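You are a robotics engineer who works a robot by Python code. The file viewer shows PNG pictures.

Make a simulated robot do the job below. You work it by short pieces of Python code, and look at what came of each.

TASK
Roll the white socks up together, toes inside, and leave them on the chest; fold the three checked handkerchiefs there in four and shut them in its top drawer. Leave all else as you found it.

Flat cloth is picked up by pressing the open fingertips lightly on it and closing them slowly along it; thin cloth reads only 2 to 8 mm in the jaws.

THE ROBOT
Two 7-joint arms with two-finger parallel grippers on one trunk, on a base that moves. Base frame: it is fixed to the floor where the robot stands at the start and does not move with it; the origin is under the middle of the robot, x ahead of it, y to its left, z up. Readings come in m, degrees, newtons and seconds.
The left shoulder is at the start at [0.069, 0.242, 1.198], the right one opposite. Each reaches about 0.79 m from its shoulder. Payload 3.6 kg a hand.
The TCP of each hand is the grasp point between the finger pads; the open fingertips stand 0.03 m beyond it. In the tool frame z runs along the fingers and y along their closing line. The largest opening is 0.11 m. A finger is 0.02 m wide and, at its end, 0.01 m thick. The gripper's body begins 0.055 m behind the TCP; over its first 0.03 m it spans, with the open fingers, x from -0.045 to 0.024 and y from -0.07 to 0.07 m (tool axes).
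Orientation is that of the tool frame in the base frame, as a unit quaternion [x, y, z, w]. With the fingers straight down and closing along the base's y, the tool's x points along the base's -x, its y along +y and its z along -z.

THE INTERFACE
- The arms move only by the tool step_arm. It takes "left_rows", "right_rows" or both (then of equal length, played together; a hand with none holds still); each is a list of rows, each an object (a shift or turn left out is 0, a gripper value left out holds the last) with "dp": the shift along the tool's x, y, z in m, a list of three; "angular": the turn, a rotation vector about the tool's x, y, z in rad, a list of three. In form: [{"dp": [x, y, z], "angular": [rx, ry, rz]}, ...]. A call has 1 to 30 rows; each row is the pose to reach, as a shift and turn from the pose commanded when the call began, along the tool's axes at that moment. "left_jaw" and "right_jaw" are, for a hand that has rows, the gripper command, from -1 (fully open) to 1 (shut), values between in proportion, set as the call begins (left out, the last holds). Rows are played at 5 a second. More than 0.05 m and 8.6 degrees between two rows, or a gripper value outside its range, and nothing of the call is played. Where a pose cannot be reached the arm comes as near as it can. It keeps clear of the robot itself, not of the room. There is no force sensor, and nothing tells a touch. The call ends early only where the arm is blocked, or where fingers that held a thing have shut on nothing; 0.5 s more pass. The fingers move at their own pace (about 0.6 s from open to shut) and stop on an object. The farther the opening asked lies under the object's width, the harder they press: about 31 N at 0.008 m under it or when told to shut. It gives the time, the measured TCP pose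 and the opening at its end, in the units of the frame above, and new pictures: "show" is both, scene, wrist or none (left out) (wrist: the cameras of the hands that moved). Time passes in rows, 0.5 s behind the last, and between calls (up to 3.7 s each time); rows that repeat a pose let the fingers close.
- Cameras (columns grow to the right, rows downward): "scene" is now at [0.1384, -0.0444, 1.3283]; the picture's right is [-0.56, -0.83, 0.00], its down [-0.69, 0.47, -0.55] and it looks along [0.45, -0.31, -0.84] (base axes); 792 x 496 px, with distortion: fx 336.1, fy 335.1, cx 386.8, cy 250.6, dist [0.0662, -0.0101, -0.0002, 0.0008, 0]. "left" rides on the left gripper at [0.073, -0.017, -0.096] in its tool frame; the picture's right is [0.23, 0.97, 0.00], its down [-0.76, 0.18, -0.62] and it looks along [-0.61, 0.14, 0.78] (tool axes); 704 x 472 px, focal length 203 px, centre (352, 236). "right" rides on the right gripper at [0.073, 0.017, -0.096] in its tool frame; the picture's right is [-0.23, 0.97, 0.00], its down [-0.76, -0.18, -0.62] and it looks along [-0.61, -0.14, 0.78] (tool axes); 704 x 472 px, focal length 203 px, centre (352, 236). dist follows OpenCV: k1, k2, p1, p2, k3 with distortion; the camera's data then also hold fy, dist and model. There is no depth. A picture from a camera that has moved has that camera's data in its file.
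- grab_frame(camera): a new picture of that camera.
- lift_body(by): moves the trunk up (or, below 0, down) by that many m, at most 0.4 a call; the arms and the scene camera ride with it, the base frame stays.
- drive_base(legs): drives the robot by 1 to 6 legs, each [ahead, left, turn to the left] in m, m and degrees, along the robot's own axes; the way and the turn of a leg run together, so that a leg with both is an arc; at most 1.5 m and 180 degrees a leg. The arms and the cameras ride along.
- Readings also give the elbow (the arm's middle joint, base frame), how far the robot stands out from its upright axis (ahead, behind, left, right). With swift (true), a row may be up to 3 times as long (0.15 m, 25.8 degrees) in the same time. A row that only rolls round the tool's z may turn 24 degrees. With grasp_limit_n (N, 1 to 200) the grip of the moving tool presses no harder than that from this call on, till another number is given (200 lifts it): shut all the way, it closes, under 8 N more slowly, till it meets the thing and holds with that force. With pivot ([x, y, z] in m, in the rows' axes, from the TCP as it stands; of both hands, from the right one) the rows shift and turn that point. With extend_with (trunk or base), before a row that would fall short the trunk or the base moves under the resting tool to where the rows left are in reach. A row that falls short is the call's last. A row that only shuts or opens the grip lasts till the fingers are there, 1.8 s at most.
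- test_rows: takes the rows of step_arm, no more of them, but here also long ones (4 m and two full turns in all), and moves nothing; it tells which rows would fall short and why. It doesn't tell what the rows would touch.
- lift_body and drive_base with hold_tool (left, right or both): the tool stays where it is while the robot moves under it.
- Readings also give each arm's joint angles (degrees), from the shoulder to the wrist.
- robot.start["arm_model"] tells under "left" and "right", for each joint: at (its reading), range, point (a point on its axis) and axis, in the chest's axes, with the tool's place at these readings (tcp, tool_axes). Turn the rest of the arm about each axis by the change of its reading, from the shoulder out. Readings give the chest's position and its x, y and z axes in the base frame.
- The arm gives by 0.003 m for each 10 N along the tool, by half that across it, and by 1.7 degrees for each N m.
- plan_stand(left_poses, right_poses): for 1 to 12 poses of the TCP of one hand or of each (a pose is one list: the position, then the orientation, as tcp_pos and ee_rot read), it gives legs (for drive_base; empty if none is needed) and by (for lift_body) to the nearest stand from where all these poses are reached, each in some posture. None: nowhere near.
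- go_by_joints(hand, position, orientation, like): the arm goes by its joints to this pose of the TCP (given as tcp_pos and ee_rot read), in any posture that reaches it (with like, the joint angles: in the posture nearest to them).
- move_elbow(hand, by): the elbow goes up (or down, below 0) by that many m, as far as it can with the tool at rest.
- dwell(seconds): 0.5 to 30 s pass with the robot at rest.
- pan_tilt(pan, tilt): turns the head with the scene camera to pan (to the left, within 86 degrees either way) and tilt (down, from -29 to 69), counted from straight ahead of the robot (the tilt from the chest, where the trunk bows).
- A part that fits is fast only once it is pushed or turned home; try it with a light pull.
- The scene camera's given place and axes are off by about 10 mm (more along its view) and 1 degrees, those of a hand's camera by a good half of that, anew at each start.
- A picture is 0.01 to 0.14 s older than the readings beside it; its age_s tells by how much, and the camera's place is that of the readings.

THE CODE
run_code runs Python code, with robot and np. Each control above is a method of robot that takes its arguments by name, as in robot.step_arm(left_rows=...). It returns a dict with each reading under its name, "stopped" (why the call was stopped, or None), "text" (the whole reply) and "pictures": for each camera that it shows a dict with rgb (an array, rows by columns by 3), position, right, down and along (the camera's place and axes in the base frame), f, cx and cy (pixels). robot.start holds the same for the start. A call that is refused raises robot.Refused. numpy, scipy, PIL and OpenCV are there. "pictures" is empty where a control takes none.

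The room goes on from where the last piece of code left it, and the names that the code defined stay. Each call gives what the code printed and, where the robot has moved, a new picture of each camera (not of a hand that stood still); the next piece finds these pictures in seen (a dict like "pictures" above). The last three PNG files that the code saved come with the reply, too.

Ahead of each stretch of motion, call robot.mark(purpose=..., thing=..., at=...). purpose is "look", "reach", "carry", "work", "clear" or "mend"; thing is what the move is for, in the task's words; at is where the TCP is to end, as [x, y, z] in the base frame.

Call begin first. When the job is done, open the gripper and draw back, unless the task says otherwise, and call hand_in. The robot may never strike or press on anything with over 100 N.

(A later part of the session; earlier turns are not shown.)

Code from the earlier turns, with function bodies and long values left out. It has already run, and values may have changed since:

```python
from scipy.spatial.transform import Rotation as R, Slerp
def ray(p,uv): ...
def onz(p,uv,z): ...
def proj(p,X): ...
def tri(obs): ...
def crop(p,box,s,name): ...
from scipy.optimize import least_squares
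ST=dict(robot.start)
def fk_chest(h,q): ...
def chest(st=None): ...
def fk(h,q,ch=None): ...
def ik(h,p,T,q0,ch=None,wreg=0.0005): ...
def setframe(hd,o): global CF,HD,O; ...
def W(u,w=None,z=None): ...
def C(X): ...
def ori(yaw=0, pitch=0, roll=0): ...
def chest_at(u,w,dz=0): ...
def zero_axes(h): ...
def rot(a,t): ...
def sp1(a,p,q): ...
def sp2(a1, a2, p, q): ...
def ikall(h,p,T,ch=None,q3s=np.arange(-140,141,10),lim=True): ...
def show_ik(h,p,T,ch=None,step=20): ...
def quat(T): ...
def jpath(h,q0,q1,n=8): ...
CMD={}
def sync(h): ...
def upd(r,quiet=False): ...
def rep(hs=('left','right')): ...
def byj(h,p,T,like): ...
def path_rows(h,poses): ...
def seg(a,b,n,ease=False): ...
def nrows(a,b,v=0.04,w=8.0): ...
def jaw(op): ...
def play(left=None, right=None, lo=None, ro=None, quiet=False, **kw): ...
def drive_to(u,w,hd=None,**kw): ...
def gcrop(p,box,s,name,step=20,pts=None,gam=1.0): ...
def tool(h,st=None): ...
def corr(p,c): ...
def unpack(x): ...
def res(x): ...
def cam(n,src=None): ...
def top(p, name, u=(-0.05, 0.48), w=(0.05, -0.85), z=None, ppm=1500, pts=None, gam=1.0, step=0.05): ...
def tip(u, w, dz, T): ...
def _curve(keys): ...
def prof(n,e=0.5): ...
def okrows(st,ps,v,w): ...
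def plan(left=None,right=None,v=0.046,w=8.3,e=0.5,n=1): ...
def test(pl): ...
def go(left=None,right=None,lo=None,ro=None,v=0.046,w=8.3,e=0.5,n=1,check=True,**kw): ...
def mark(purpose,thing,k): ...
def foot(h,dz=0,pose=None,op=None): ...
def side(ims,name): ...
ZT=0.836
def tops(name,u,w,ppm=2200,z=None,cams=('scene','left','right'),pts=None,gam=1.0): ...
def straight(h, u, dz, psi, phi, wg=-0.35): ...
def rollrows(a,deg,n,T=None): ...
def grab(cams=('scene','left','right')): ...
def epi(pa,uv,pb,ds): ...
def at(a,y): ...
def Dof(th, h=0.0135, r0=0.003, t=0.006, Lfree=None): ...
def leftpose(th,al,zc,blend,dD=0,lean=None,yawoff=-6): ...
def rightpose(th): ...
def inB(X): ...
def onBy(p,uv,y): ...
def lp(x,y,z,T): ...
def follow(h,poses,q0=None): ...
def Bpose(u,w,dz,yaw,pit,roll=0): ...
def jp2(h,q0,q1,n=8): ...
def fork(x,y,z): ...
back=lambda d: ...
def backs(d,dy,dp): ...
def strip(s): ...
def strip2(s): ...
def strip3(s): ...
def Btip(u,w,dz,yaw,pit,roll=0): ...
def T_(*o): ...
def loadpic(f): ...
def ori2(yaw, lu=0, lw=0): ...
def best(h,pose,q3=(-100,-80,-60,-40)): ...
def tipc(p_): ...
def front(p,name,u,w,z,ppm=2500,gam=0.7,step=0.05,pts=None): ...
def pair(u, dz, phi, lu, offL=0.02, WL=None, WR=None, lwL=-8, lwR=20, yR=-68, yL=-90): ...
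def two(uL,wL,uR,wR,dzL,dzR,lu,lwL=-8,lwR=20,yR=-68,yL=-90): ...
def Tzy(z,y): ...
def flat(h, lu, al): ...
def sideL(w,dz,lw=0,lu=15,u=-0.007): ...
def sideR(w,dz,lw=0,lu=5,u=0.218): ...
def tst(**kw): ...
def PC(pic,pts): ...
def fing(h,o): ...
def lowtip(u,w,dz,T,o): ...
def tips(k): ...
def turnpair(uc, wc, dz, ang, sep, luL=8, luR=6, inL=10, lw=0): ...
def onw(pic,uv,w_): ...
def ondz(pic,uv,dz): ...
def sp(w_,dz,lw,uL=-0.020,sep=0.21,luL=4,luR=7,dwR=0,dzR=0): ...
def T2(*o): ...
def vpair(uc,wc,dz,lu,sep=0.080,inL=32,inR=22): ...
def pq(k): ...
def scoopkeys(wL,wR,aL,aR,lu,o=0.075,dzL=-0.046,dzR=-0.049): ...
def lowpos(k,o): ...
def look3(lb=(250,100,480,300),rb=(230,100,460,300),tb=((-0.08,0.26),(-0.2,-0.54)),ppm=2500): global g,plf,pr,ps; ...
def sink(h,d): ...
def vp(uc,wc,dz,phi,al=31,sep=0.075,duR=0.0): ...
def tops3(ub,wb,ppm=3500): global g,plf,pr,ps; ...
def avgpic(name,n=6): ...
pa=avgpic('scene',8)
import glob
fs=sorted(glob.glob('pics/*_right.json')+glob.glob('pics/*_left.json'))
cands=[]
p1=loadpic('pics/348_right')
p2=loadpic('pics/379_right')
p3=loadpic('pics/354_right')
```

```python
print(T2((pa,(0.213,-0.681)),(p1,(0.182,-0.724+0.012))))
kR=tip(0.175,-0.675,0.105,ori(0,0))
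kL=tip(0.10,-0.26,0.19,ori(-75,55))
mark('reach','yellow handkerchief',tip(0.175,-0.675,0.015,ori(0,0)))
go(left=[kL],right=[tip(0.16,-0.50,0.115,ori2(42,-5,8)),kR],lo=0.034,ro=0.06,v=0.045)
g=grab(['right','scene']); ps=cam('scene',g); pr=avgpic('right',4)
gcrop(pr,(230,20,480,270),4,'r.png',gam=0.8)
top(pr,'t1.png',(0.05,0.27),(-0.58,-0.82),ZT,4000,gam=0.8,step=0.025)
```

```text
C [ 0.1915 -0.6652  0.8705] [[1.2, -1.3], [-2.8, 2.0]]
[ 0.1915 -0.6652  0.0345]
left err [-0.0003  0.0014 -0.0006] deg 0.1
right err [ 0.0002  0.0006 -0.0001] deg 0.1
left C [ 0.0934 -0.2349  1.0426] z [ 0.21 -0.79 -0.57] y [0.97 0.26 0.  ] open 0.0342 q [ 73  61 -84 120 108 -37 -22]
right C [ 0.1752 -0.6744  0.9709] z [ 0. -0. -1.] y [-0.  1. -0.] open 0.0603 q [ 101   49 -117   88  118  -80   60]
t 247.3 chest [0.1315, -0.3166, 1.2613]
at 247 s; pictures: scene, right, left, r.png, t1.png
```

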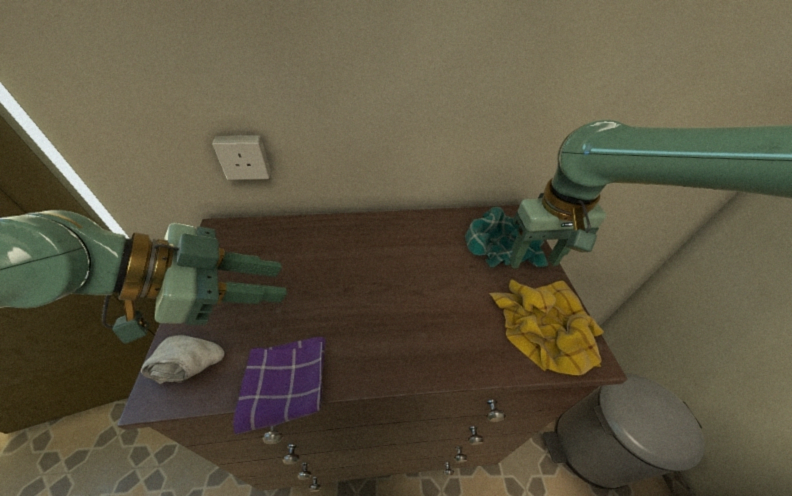

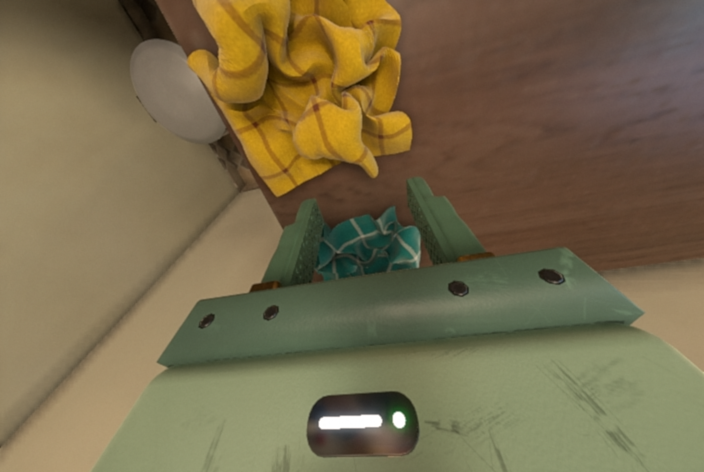

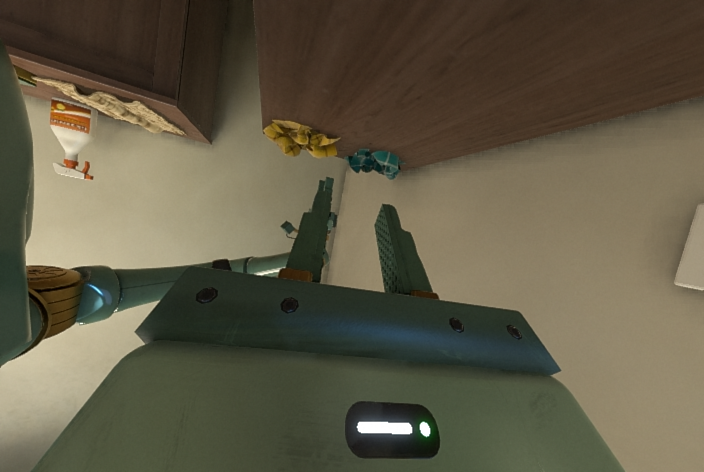

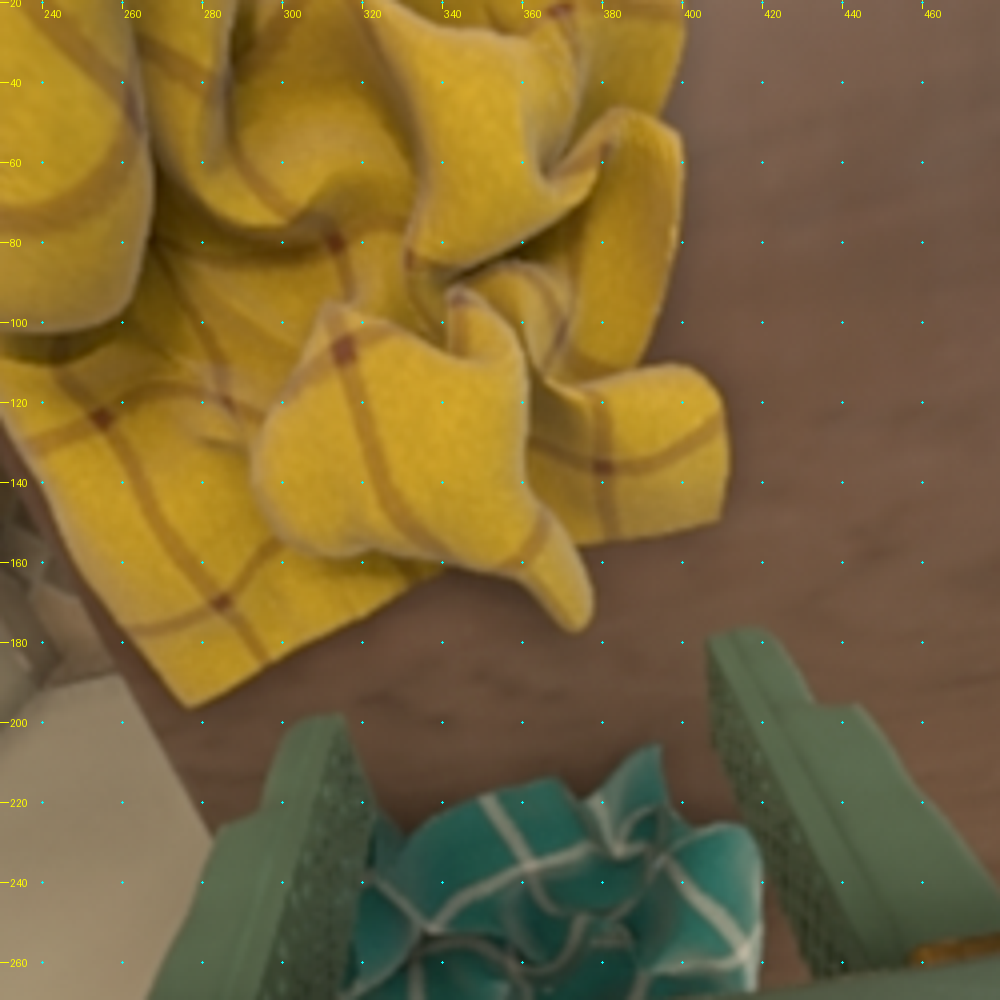

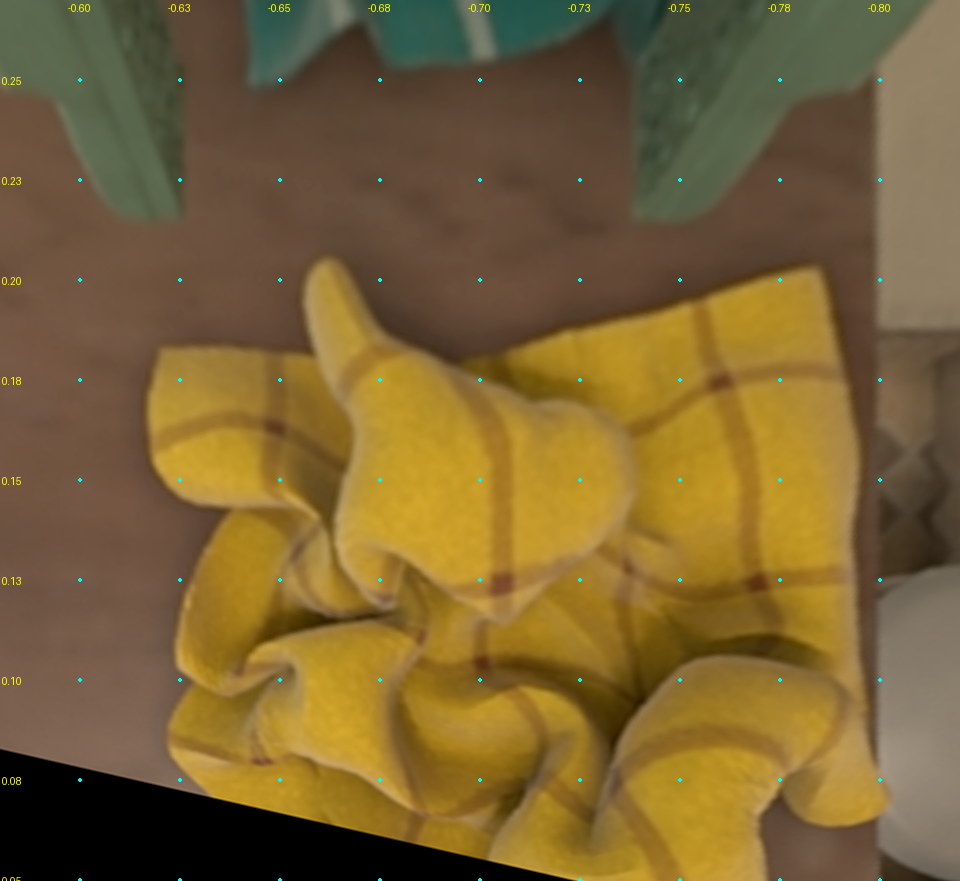

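```python
A=T_((pr,(374,176)),(pa,(512,278.5))); B=T_((pr,(362,155)),(pa,(521,286.5)))
k=tip(0.182,-0.668,0.014,ori(15,0))
mark('reach','yellow handkerchief',k)
go(right=[tip(0.182,-0.669,0.05,ori(13,0)),k],ro=0.044,v=0.028)
g=grab(['right']); pr=cam('right',g); gcrop(pr,(260,100,460,280),5,'r.png',gam=0.8)
```

```text
C [ 0.1898 -0.6619  0.8695] [[0.2, 0.3], [0.1, 0.1]]
C [ 0.1657 -0.6693  0.8753] [[0.4, 0.5], [0.2, 0.2]]
right err [-0.0002  0.0008  0.0004] deg 0.1
right C [ 0.1818 -0.6672  0.8804] z [ 0.  0. -1.] y [-0.26  0.97  0.  ] open 0.0442 q [  87   43 -114   78  110  -71   41]
t 249.3 chest [0.1316, -0.3167, 1.2613]
at 249 s; pictures: scene, right, r.png
```

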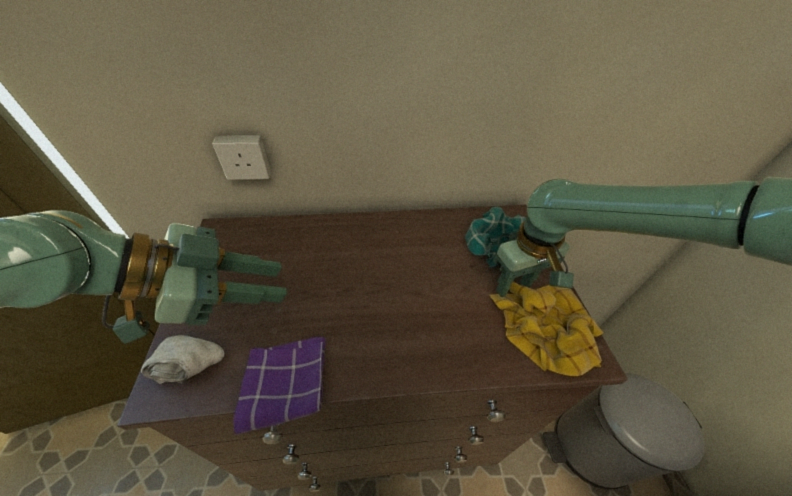

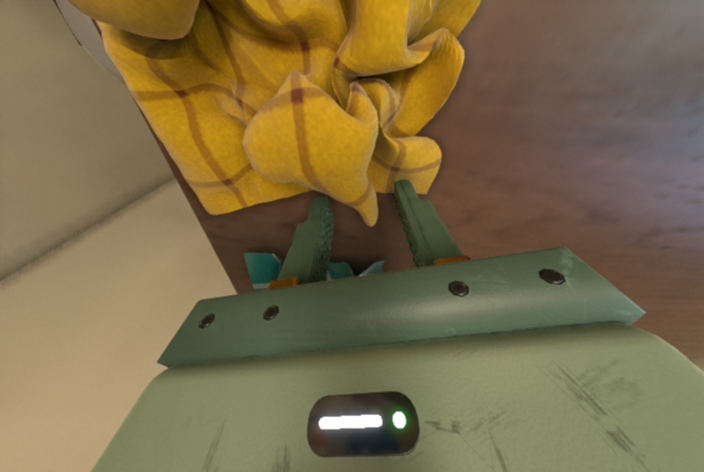

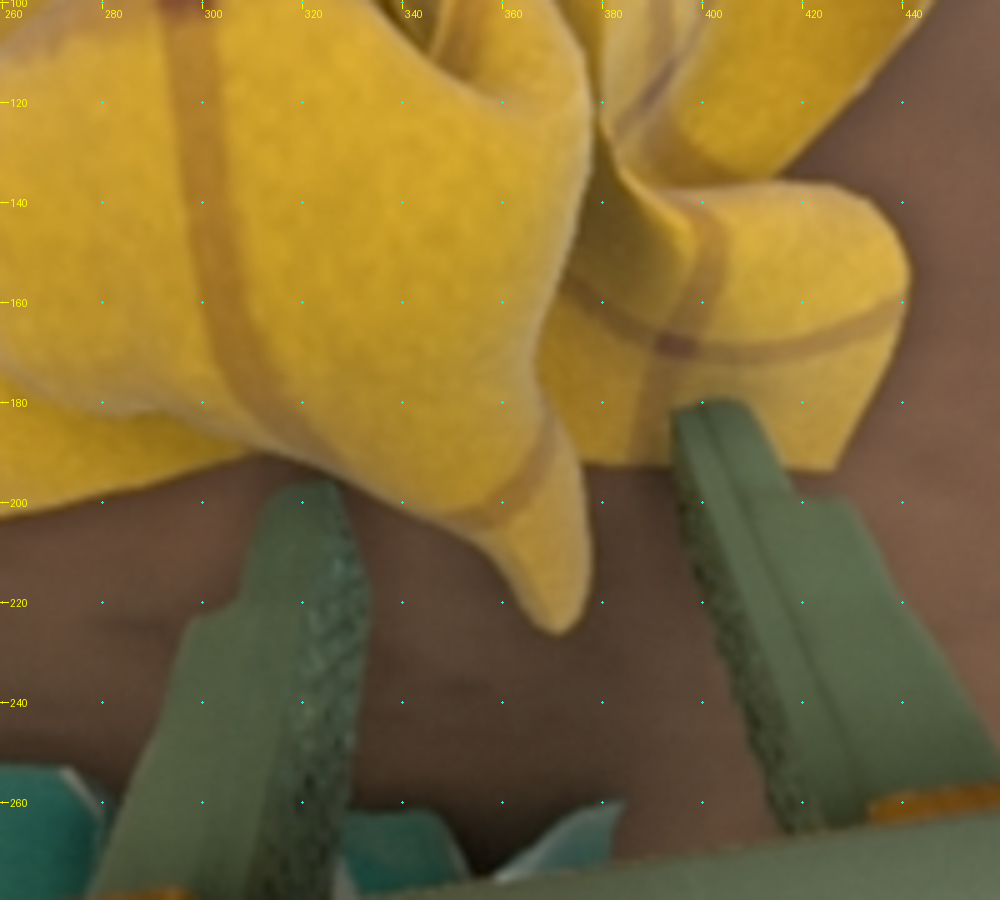

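```python
play(None,[CMD['right']]*2,ro=0.0,grasp_limit_n=25)
print(ST['right_opening'])
ks=[tip(0.175,-0.665,0.13,ori(25,5)),tip(0.17,-0.60,0.28,ori(50,15)),tip(0.18,-0.48,0.365,ori(75,25))]
if ST['right_opening']>0.001:
    mark('carry','yellow handkerchief',ks[-1])
    go(right=ks,v=0.04)
    g=grab(['right','scene','left']); ps=avgpic('scene',4); pr=cam('right',g); plf=avgpic('left',4)
    gcrop(ps,(360,60,560,360),3,'s.png',gam=0.8); gcrop(plf,(240,100,460,300),5,'l.png',gam=0.75)
```

```text
right err [-0.      0.0003  0.0004] deg 0.1
right C [ 0.182  -0.6677  0.8804] z [ 0.  0. -1.] y [-0.26  0.97  0.  ] open 0.0021 q [  87   43 -114   78  110  -71   41]
t 251.1 chest [0.1316, -0.3168, 1.2613]
0.0021
right err [-0.0004  0.0008  0.0003] deg 0.2
right C [ 0.1763 -0.4915  1.2285] z [ 0.11  0.41 -0.91] y [-0.97  0.26 -0.  ] open 0.0021 q [114  40 -91  92 141 -92   6]
t 254.4 chest [0.1317, -0.3167, 1.2605]
at 255 s; pictures: scene, right, s.png, l.png
```

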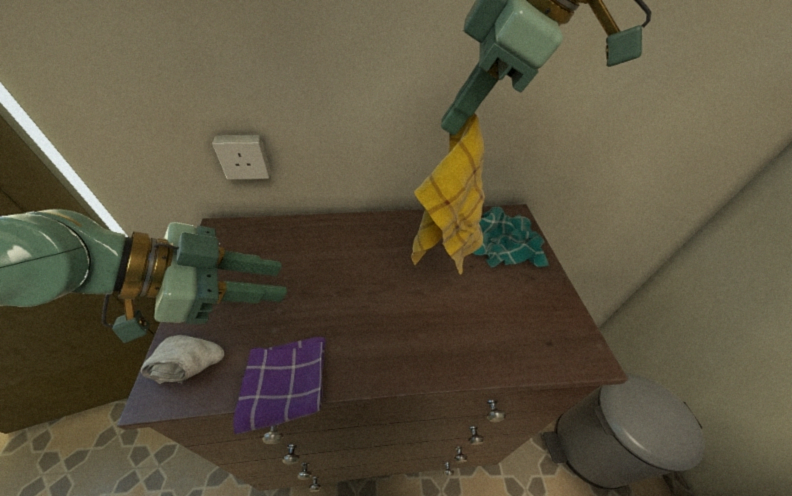

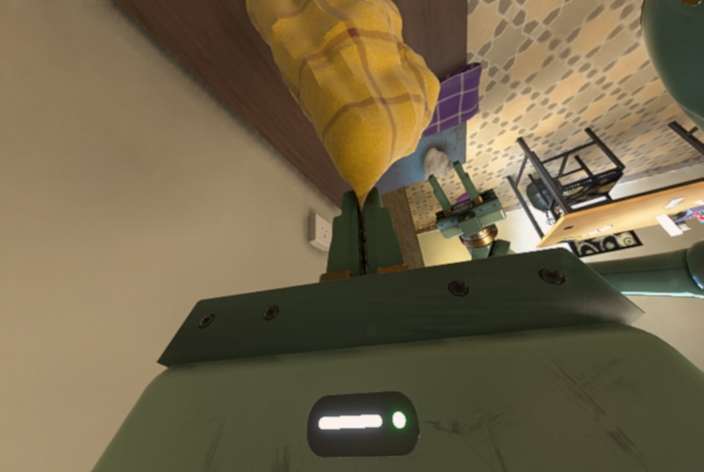

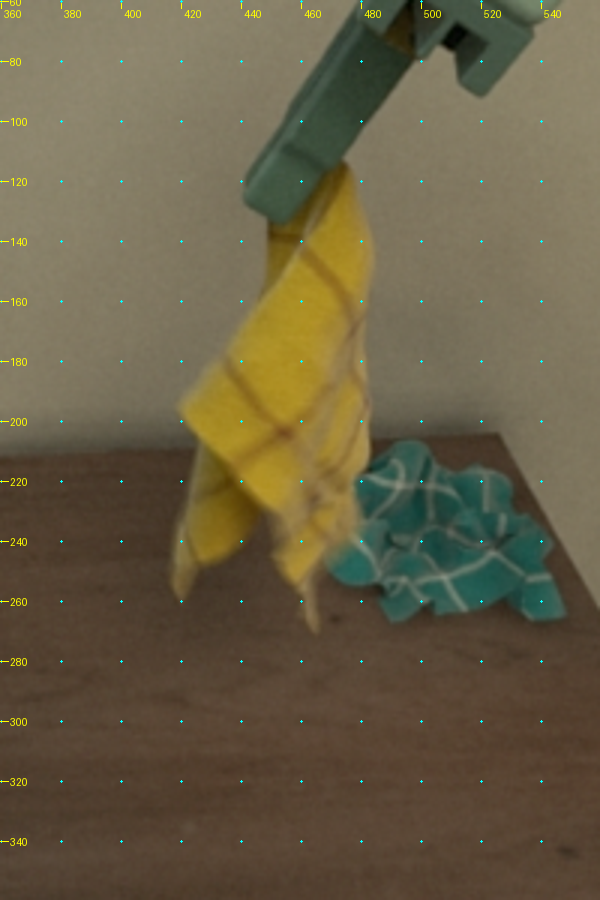

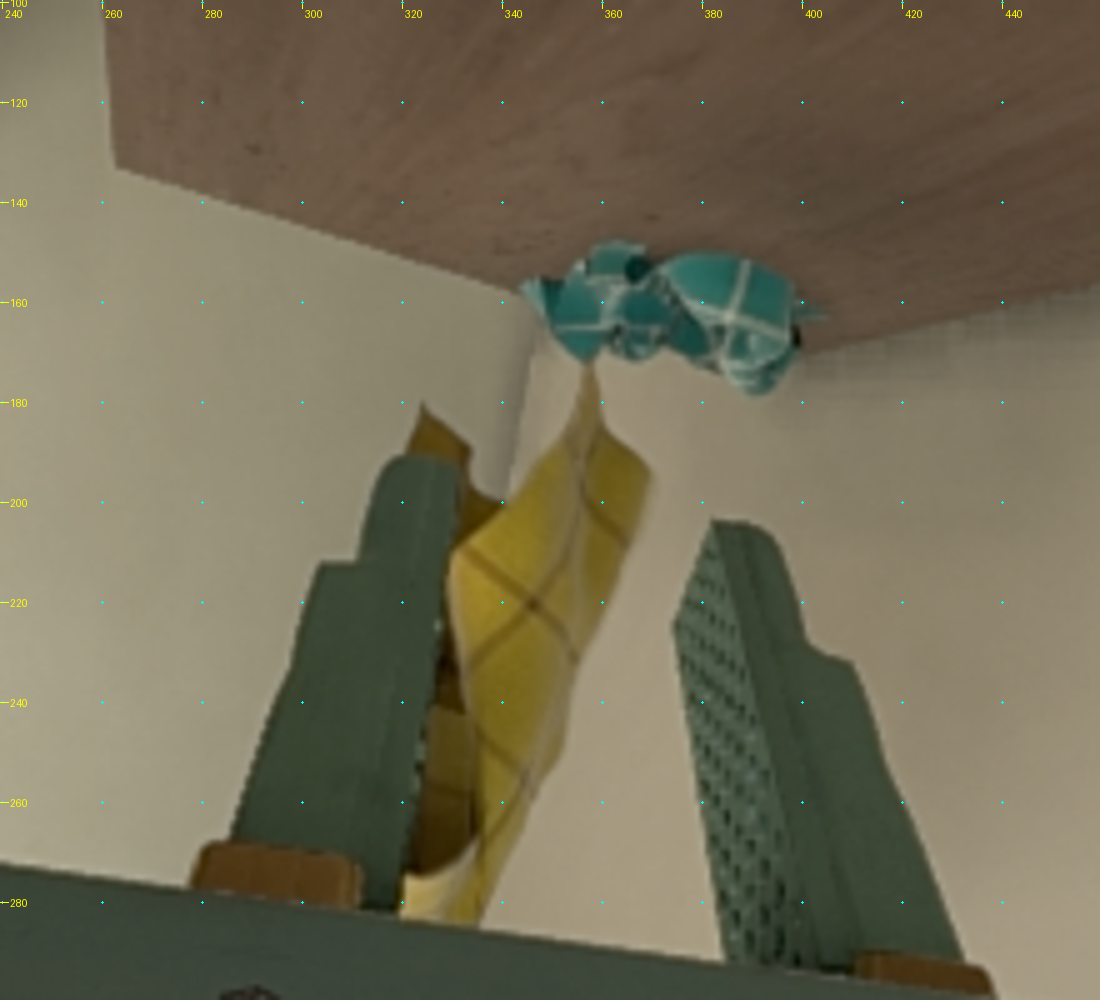

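```python
import io,contextlib
def Tq(*o):
    with contextlib.redirect_stdout(io.StringIO()) as b: X=T_(*o)
    res=[np.linalg.norm(np.ravel(proj(p,W(*X)))-np.array(uv)) for p,uv in o]
    return np.round(X-np.array([0,0,ZT]),3),np.round(res,1)
S={'s1':(419,196),'s2':(419.5,259),'s3':(465,270),'s4':(459,254),'s5':(428,248),'s6':(452,229),'s7':(451,243)}
Lp={'l1':(357,172),'l2':(324,180),'l3':(370,194),'l4':(330,209),'l5':(333,190),'l6':(320,274),'l7':(333,242)}
for a,ua in S.items():
    for b,ub in Lp.items():
        X,res=Tq((ps,ua),(plf,ub))
        if res.max()<3.5: print(a,b,X,res)
gcrop(ps,(400,100,500,285),6,'s.png',gam=0.7,step=10); gcrop(plf,(310,160,380,290),8,'l.png',gam=0.7,step=10)
```

```text
s1 l6 [ 0.14  -0.447  0.291] [1.8 1.4]
s2 l4 [ 0.136 -0.456  0.179] [1.5 1.4]
s4 l1 [ 0.214 -0.554  0.083] [2.2 1.9]
s5 l4 [ 0.145 -0.472  0.182] [2.9 2.5]
s6 l3 [ 0.246 -0.541  0.123] [0.4 0.3]
s7 l4 [ 0.156 -0.51   0.179] [2.7 2.2]
at 255 s; pictures: s.png, l.png
```

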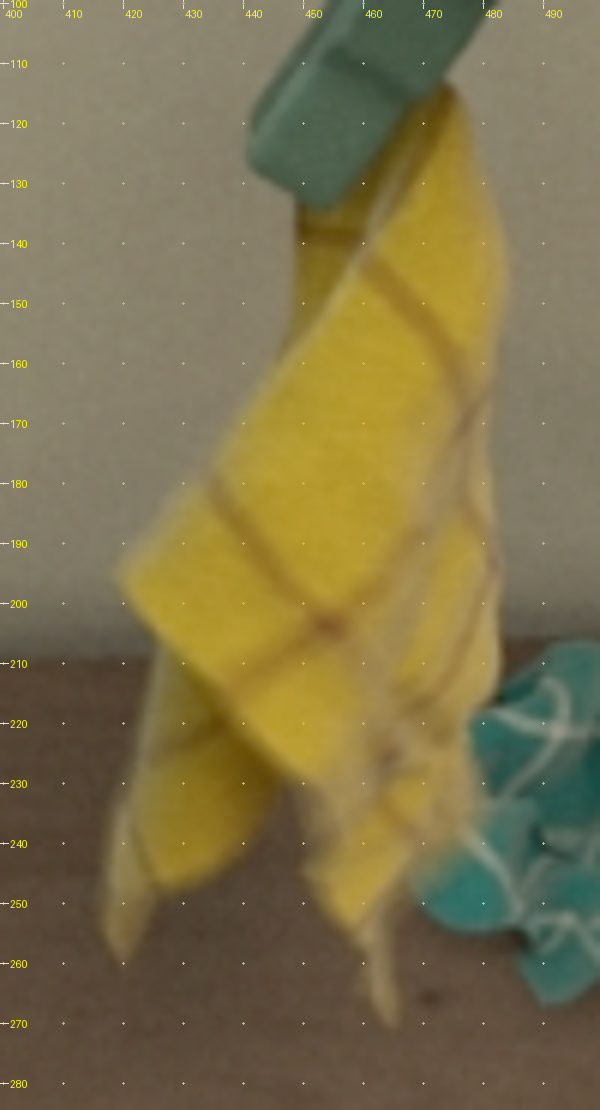

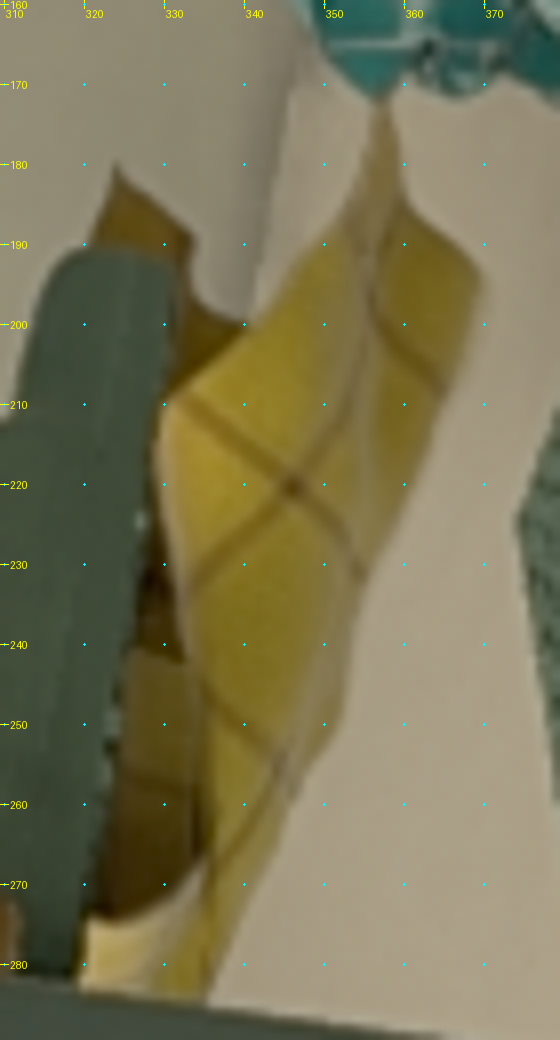

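```python
def flapfit(obs,guess,extra=None):
    # obs: list of (pic,(s,t),uv); returns corner, s-axis, t-axis in chest coords
    out=[]
    for seed in range(24):
        rng=np.random.default_rng(seed); r0=R.random(random_state=seed).as_rotvec()
        def f(x):
            M=R.from_rotvec(x[3:6]).as_matrix(); e=[]
            for p,st,uv in obs:
                X=x[:3]+M[:,0]*st[0]+M[:,1]*st[1]
                e+=list(np.ravel(proj(p,W(X[0],X[1],X[2]+ZT)))-np.array(uv))
            e+=list((x[:3]-guess)/0.02)
            return np.array(e)
        s=least_squares(f,np.r_[guess,r0]); M=R.from_rotvec(s.x[3:]).as_matrix()
        key=tuple(np.round(M[:,2],1))
        if key not in [o[0] for o in out]: out.append((key,round(s.cost,1),np.round(s.x[:3],3),np.round(M[:,0],2),np.round(M[:,1],2)))
    for o in sorted(out,key=lambda o:o[1])[:4]: print(o)
flapfit([(ps,(0,0),(419,196)),(ps,(0.028,0),(434.5,179)),(ps,(0,0.03),(438,214.5)),(ps,(0.028,0.03),(453.5,203.5)),(ps,(0.078,0),(459.5,142)),(plf,(0,0),(320,274))],np.array([0.14,-0.447,0.291]))
print(tips(tool('right')), C(ps['position']))
gcrop(pr,(300,0,480,220),5,'r.png',gam=0.8)
```

```text
((np.float64(0.7), np.float64(-0.7), np.float64(-0.4)), np.float64(34.5), array([ 0.138, -0.448,  0.292]), array([ 0.04, -0.47,  0.88]), array([-0.76, -0.59, -0.28]))
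[ 0.1797 -0.4793  0.3653] [-0.1872 -0.3685  1.3988]
at 255 s; pictures: r.png
```

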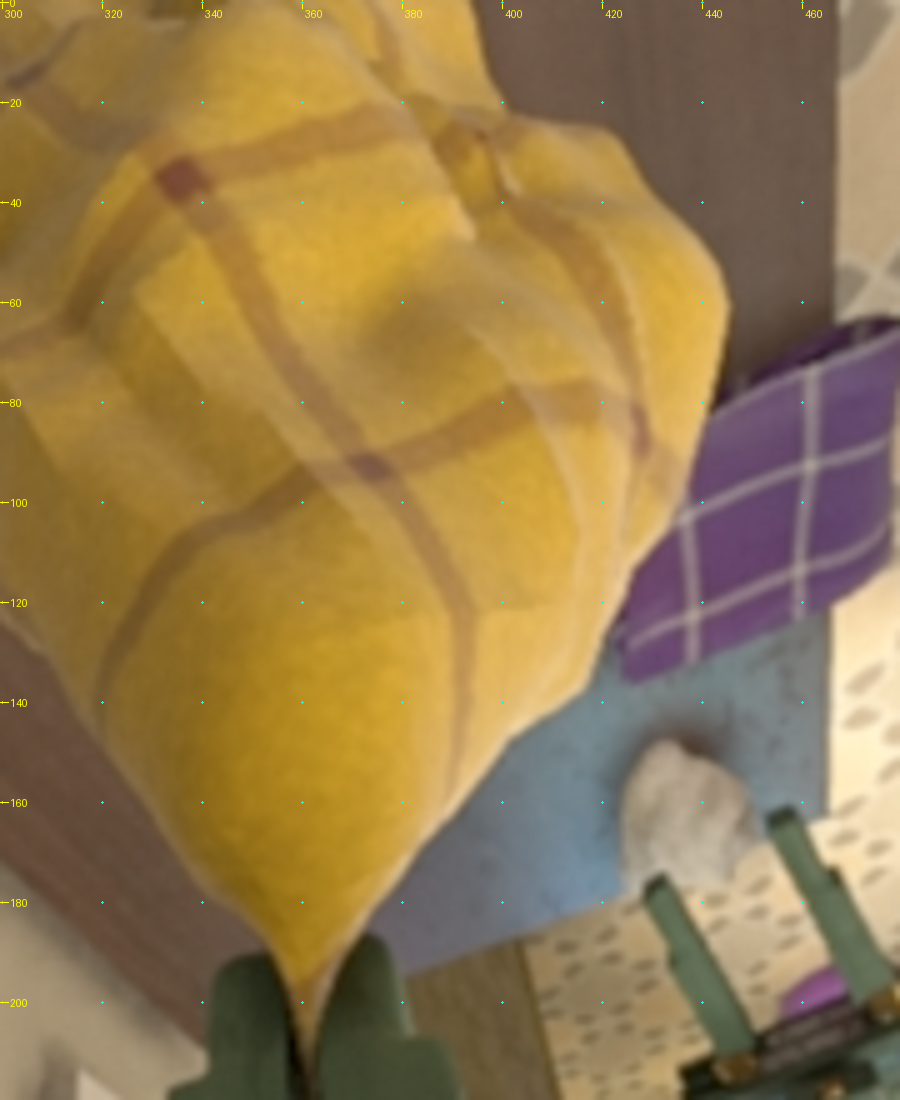

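```python
print('corner',Tq((ps,(419,196)),(pr,(417,137))),Tq((ps,(419,196)),(pr,(417,137)),(plf,(320,274))))
print('cross',Tq((ps,(453.5,203.5)),(pr,(428,88))))
print('side end',Tq((ps,(438,214.5)),(pr,(434,103))))
print('top end',Tq((ps,(434.5,179)),(pr,(420,128))))
print('s6',Tq((ps,(452,229)),(pr,(445,60))))
print('2nd stripe',Tq((ps,(459.5,142)),(pr,(389,162))))
for uv in ((419,196),):
    for u_ in (0.12,0.13,0.14,0.15,0.16,0.17,0.18):
        o=C(ps['position']); d=C(ps['position']+np.ravel(ray(ps,uv)))-o; X=o+d*(u_-o[0])/d[0]
        print(np.round(X-[0,0,ZT],3),np.round(np.ravel(proj(pr,W(*X)))),np.round(np.ravel(proj(plf,W(*X)))))
```

```text
corner (array([ 0.134, -0.446,  0.296]), array([2. , 3.2])) (array([ 0.136, -0.445,  0.292]), array([2.9, 5. , 2.3]))
cross (array([ 0.118, -0.484,  0.297]), array([0.6, 1.4]))
side end (array([ 0.113, -0.465,  0.286]), array([0.6, 1.2]))
top end (array([ 0.134, -0.466,  0.317]), array([ 6. , 10.9]))
s6 (array([ 0.1  , -0.482,  0.272]), array([0.1, 0.1]))
2nd stripe (array([ 0.156, -0.49 ,  0.355]), array([2.1, 4.1]))
[ 0.12  -0.441  0.31 ] [437. 148.] [308. 287.]
[ 0.13  -0.443  0.302] [422. 145.] [314. 282.]
[ 0.14  -0.445  0.294] [408. 141.] [321. 277.]
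[ 0.15  -0.448  0.285] [395. 138.] [327. 272.]
[ 0.16  -0.45   0.277] [383. 135.] [333. 268.]
[ 0.17  -0.452  0.269] [371. 133.] [339. 263.]
[ 0.18  -0.455  0.261] [360. 130.] [345. 259.]
at 255 s; pictures: none, as the robot has not moved
```

```python
kR=tip(0.18,-0.465,0.365,ori(120,22))
kL=tip(0.122,-0.40,0.298,ori(-88,76))
mark('reach','yellow handkerchief',tip(0.127,-0.49,0.295,ori(-88,76)))
go(left=[kL],right=[kR],v=0.03,w=6)
g=grab(['right','scene','left']); ps=avgpic('scene',4); pr=cam('right',g); plf=avgpic('left',4)
gcrop(ps,(340,90,500,290),5,'s.png',gam=0.7,step=10); gcrop(plf,(280,140,440,300),6,'l.png',gam=0.7,step=10); gcrop(pr,(300,20,500,220),5,'r.png',gam=0.8,step=10)
```

```text
left err [ 0.0004  0.0006 -0.0007] deg 0.3
right err [-0.0003  0.0001 -0.    ] deg 0.1
left C [ 0.1214 -0.3703  1.1406] z [ 0.04 -0.97 -0.24] y [1.   0.04 0.  ] open 0.0342 q [ 71  39 -72 106 131 -37 -41]
right C [ 0.1854 -0.4746  1.2288] z [-0.19  0.33 -0.93] y [-0.87 -0.5  -0.  ] open 0.0021 q [ 110   27  -87   70  162 -120  -31]
t 257.5 chest [0.1318, -0.3169, 1.2602]
at 258 s; pictures: scene, right, left, s.png, l.png, r.png
```

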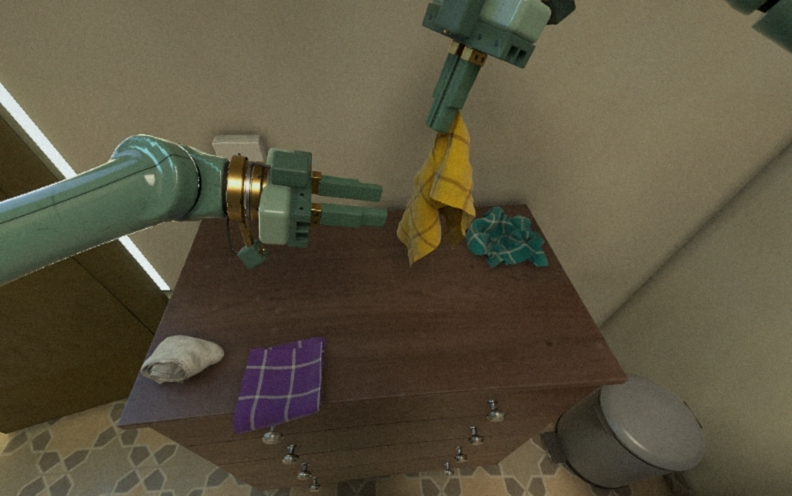

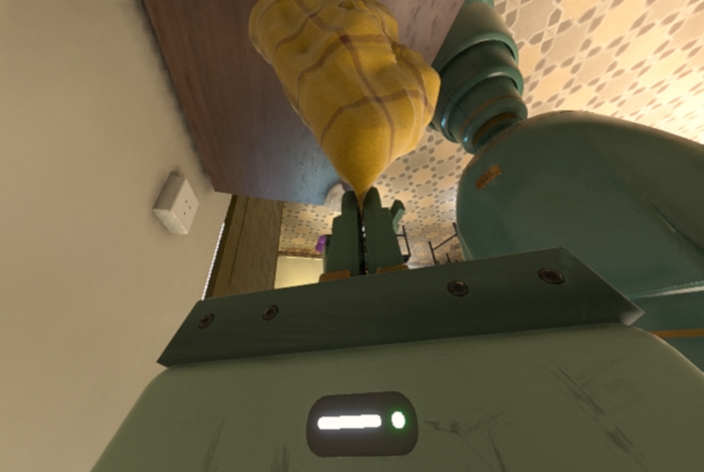

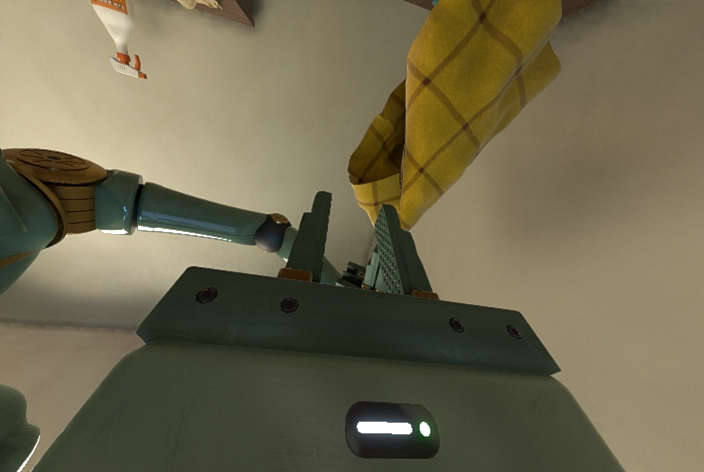

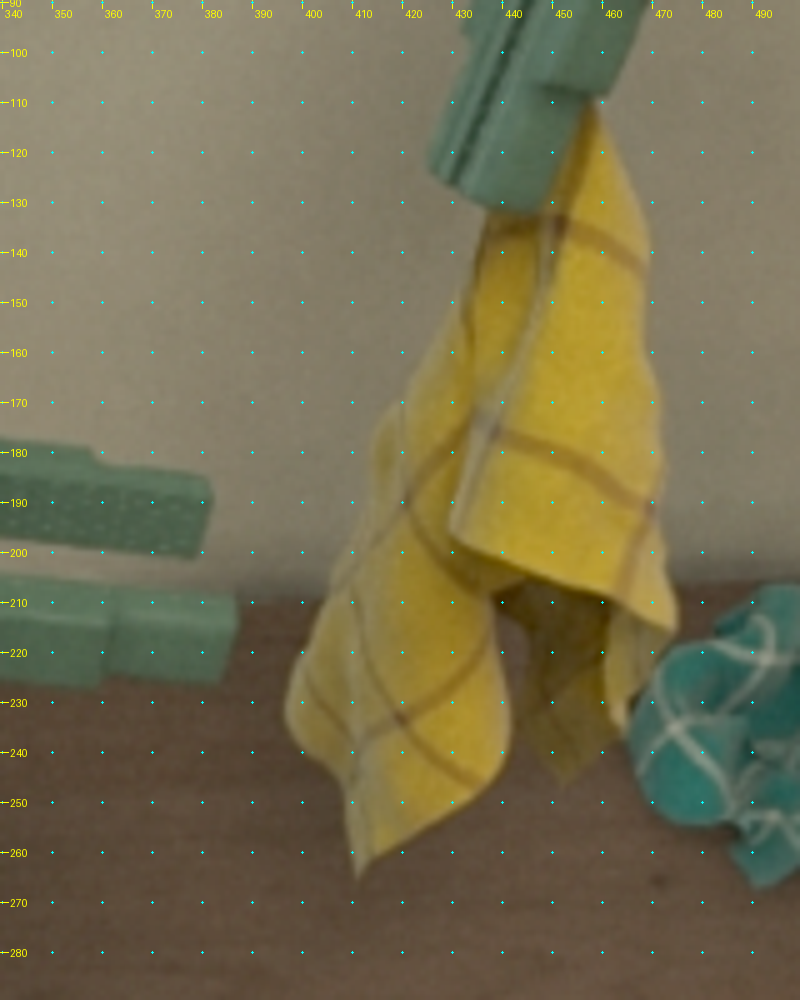

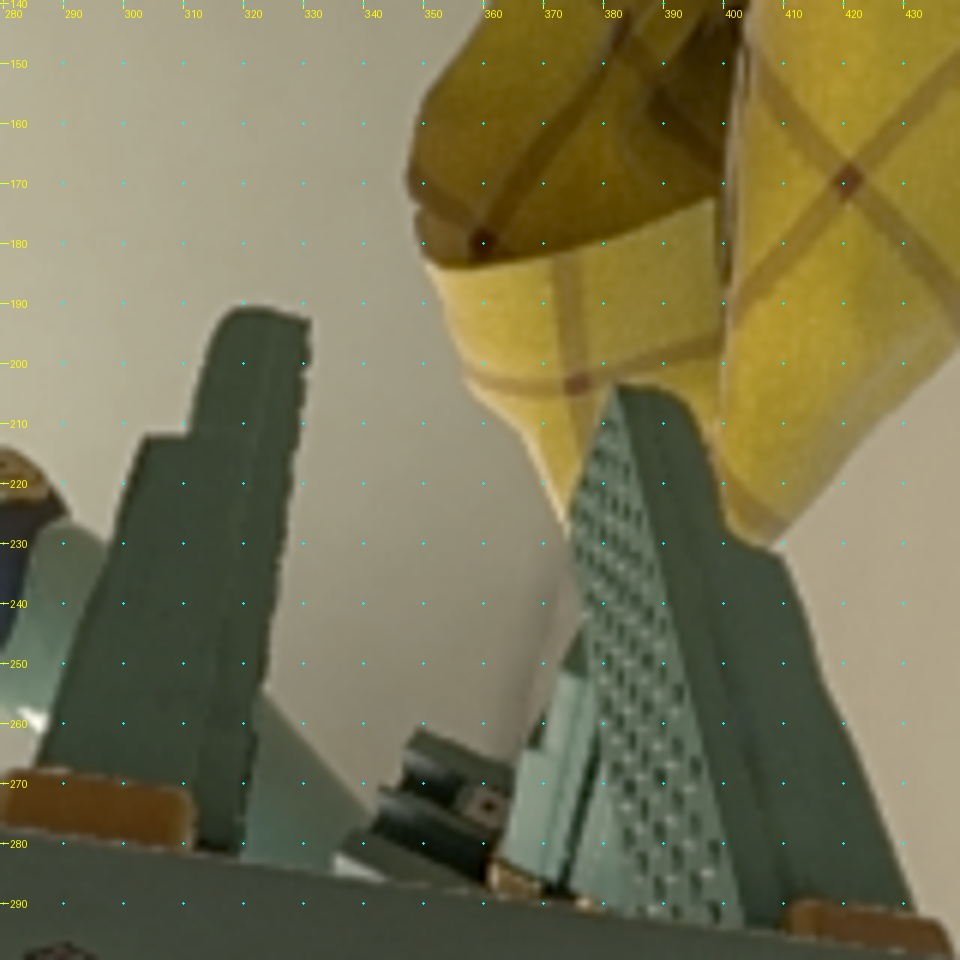

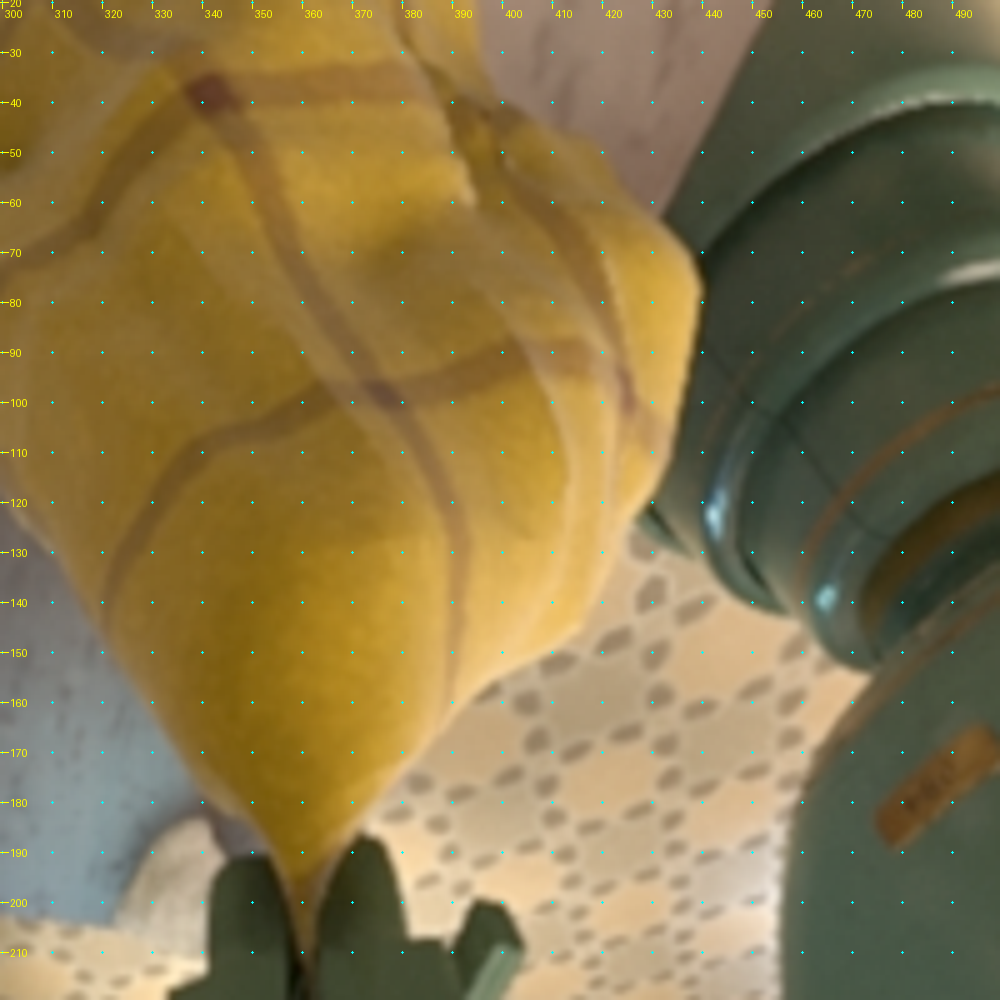

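```python
gcrop(plf,(330,0,580,240),4,'l.png',gam=0.7,step=20)
gcrop(ps,(390,170,485,275),10,'s.png',gam=0.6,step=10)
print('cross b',Tq((ps,(420,233)),(plf,(422,82))))
print('end1',Tq((ps,(436,247)),(plf,(408,67))))
print('end2',Tq((ps,(437,214)),(plf,(406,108))))
print('cross up',Tq((ps,(421,189)),(plf,(421,170))))
print('cross2',Tq((ps,(411,213)),(plf,(465,127))),Tq((ps,(411,237)),(plf,(482,17))))
```

```text
cross b (array([ 0.165, -0.46 ,  0.199]), array([1.1, 2.2]))
end1 (array([ 0.154, -0.484,  0.182]), array([1.1, 2.2]))
end2 (array([ 0.171, -0.485,  0.22 ]), array([ 6.5, 10.7]))
cross up (array([ 0.189, -0.459,  0.264]), array([1. , 1.4]))
cross2 (array([ 0.202, -0.448,  0.217]), array([4.3, 8. ])) (array([ 0.194, -0.453,  0.156]), array([2.7, 7.3]))
at 258 s; pictures: l.png, s.png
```

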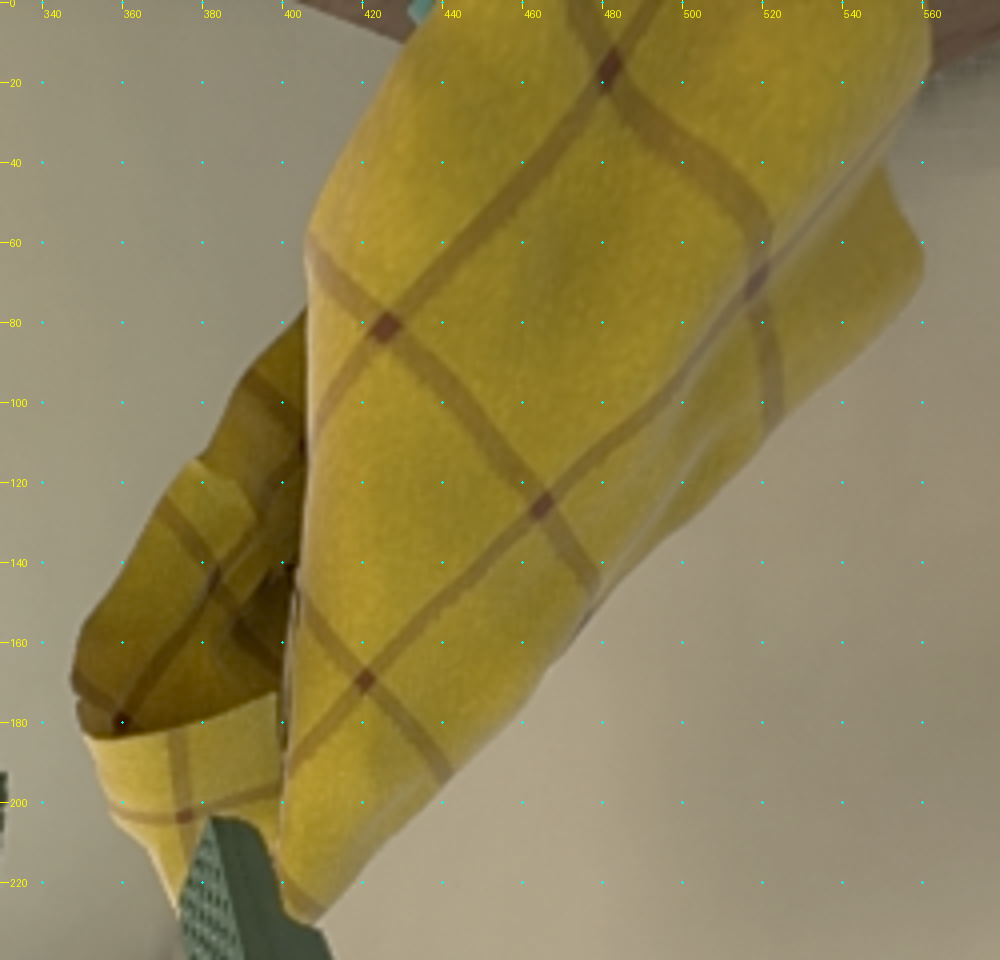

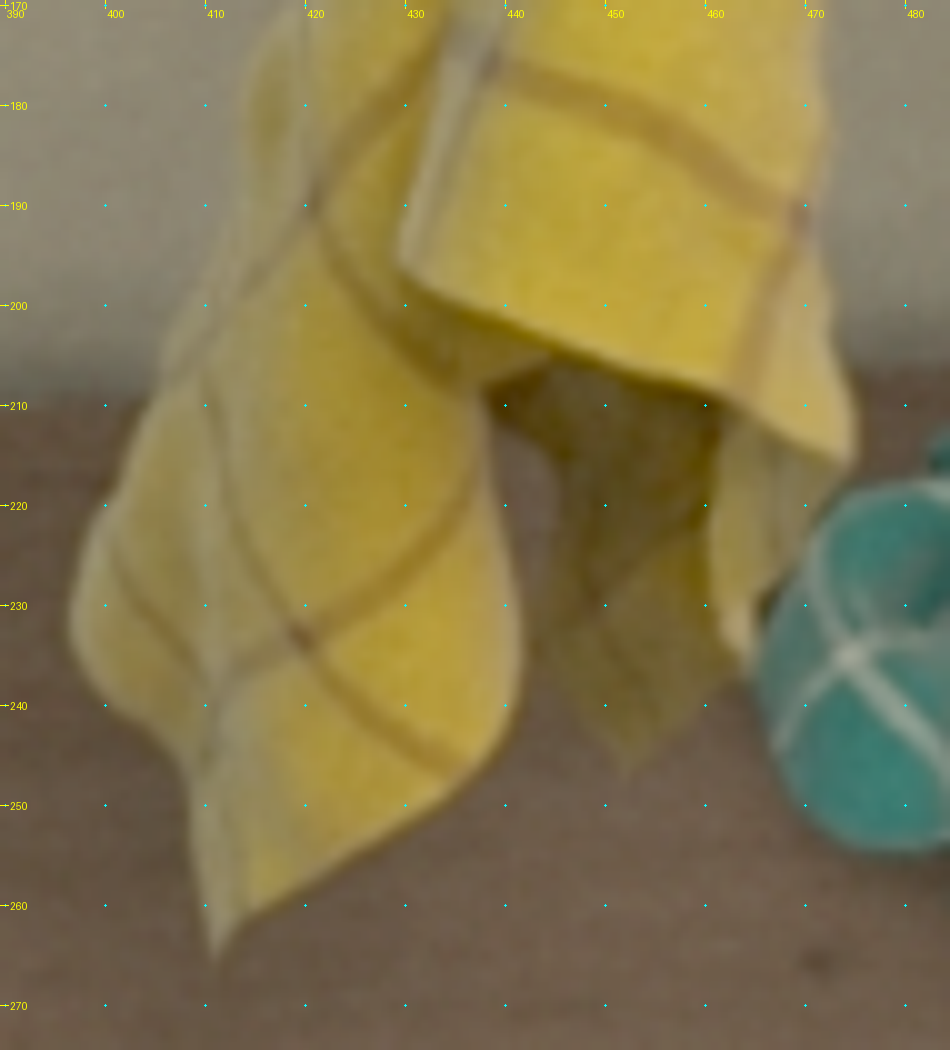

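```python
fs=sorted(glob.glob('pics/*_scene.json'),key=lambda f:int(f.split('/')[1].split('_')[0]))
fl=sorted(glob.glob('pics/*_left.json'),key=lambda f:int(f.split('/')[1].split('_')[0]))
print(fs[-14:],fl[-12:])
pL0=[loadpic(f[:-5]) for f in fl[-12:]]
for f,p in zip(fl[-12:],pL0): print(f,np.round(C(p['position']),3))
plo=[p for p in pL0 if abs(C(p['position'])[1]+0.19)<0.06 and C(p['position'])[2]<1.06][-1]
for a,b in (((419.5,259),(357,172)),((465,270),(324,180)),((419.5,259),(324,180)),((465,270),(357,172))):
    print(a,b,Tq((ps,a),(plo,b)))
for uv in ((411,265),(453,247)):
    print(uv,[np.round(ondz(ps,uv,z),3) for z in (0.06,0.09,0.12,0.15)])
```

```text
['pics/457_scene.json', 'pics/461_scene.json', 'pics/466_scene.json', 'pics/468_scene.json', 'pics/469_scene.json', 'pics/470_scene.json', 'pics/471_scene.json', 'pics/476_scene.json', 'pics/480_scene.json', 'pics/482_scene.json', 'pics/483_scene.json', 'pics/484_scene.json', 'pics/485_scene.json', 'pics/490_scene.json'] ['pics/467_left.json', 'pics/472_left.json', 'pics/473_left.json', 'pics/474_left.json', 'pics/475_left.json', 'pics/476_left.json', 'pics/481_left.json', 'pics/486_left.json', 'pics/487_left.json', 'pics/488_left.json', 'pics/489_left.json', 'pics/490_left.json']
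pics/467_left.json [ 0.047 -0.123  1.038]
pics/472_left.json [ 0.047 -0.123  1.038]
pics/473_left.json [ 0.047 -0.123  1.038]
pics/474_left.json [ 0.047 -0.123  1.038]
pics/475_left.json [ 0.047 -0.123  1.038]
pics/476_left.json [ 0.047 -0.123  1.038]
pics/481_left.json [ 0.1   -0.26   1.093]
pics/486_left.json [ 0.1   -0.26   1.093]
pics/487_left.json [ 0.1   -0.26   1.093]
pics/488_left.json [ 0.1   -0.26   1.093]
pics/489_left.json [ 0.1   -0.26   1.093]
pics/490_left.json [ 0.1   -0.26   1.093]
Traceback (most recent call last):
  File "code173", line 6, in <module>
    plo=[p for p in pL0 if abs(C(p['position'])[1]+0.19)<0.06 and C(p['position'])[2]<1.06][-1]
        ~~~~~~~~~~~~~~~~~~~~~~~~~~~~~~~~~~~~~~~~~~~~~~~~~~~~~~~~~~~~~~~~~~~~~~~~~~~~~~~~~~~^^^^
IndexError: list index out of range
at 258 s; pictures: none, as the robot has not moved
```

```python
plo=loadpic('pics/475_left')
for a,b in (((419.5,259),(357,172)),((465,270),(324,180)),((419.5,259),(324,180)),((465,270),(357,172))):
    print(a,b,Tq((ps,a),(plo,b)))
for uv in ((411,265),(453,247)):
    print(uv,[np.round(ondz(ps,uv,z),3) for z in (0.06,0.09,0.12,0.15)])
```

```text
(419.5, 259) (357, 172) (array([ 0.187, -0.472,  0.107]), array([2.6, 2.6]))
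(465, 270) (324, 180) (array([ 0.144, -0.54 ,  0.123]), array([2.5, 2.1]))
(419.5, 259) (324, 180) (array([ 0.137, -0.461,  0.146]), array([10.9, 10.6]))
(465, 270) (357, 172) (array([ 0.206, -0.561,  0.072]), array([7.2, 6.2]))
(411, 265) [array([ 0.217, -0.464,  0.06 ]), array([ 0.193, -0.458,  0.09 ]), array([ 0.169, -0.452,  0.12 ]), array([ 0.145, -0.447,  0.15 ])]
(453, 247) [array([ 0.258, -0.556,  0.06 ]), array([ 0.231, -0.544,  0.09 ]), array([ 0.205, -0.533,  0.12 ]), array([ 0.178, -0.522,  0.15 ])]
at 258 s; pictures: none, as the robot has not moved
```

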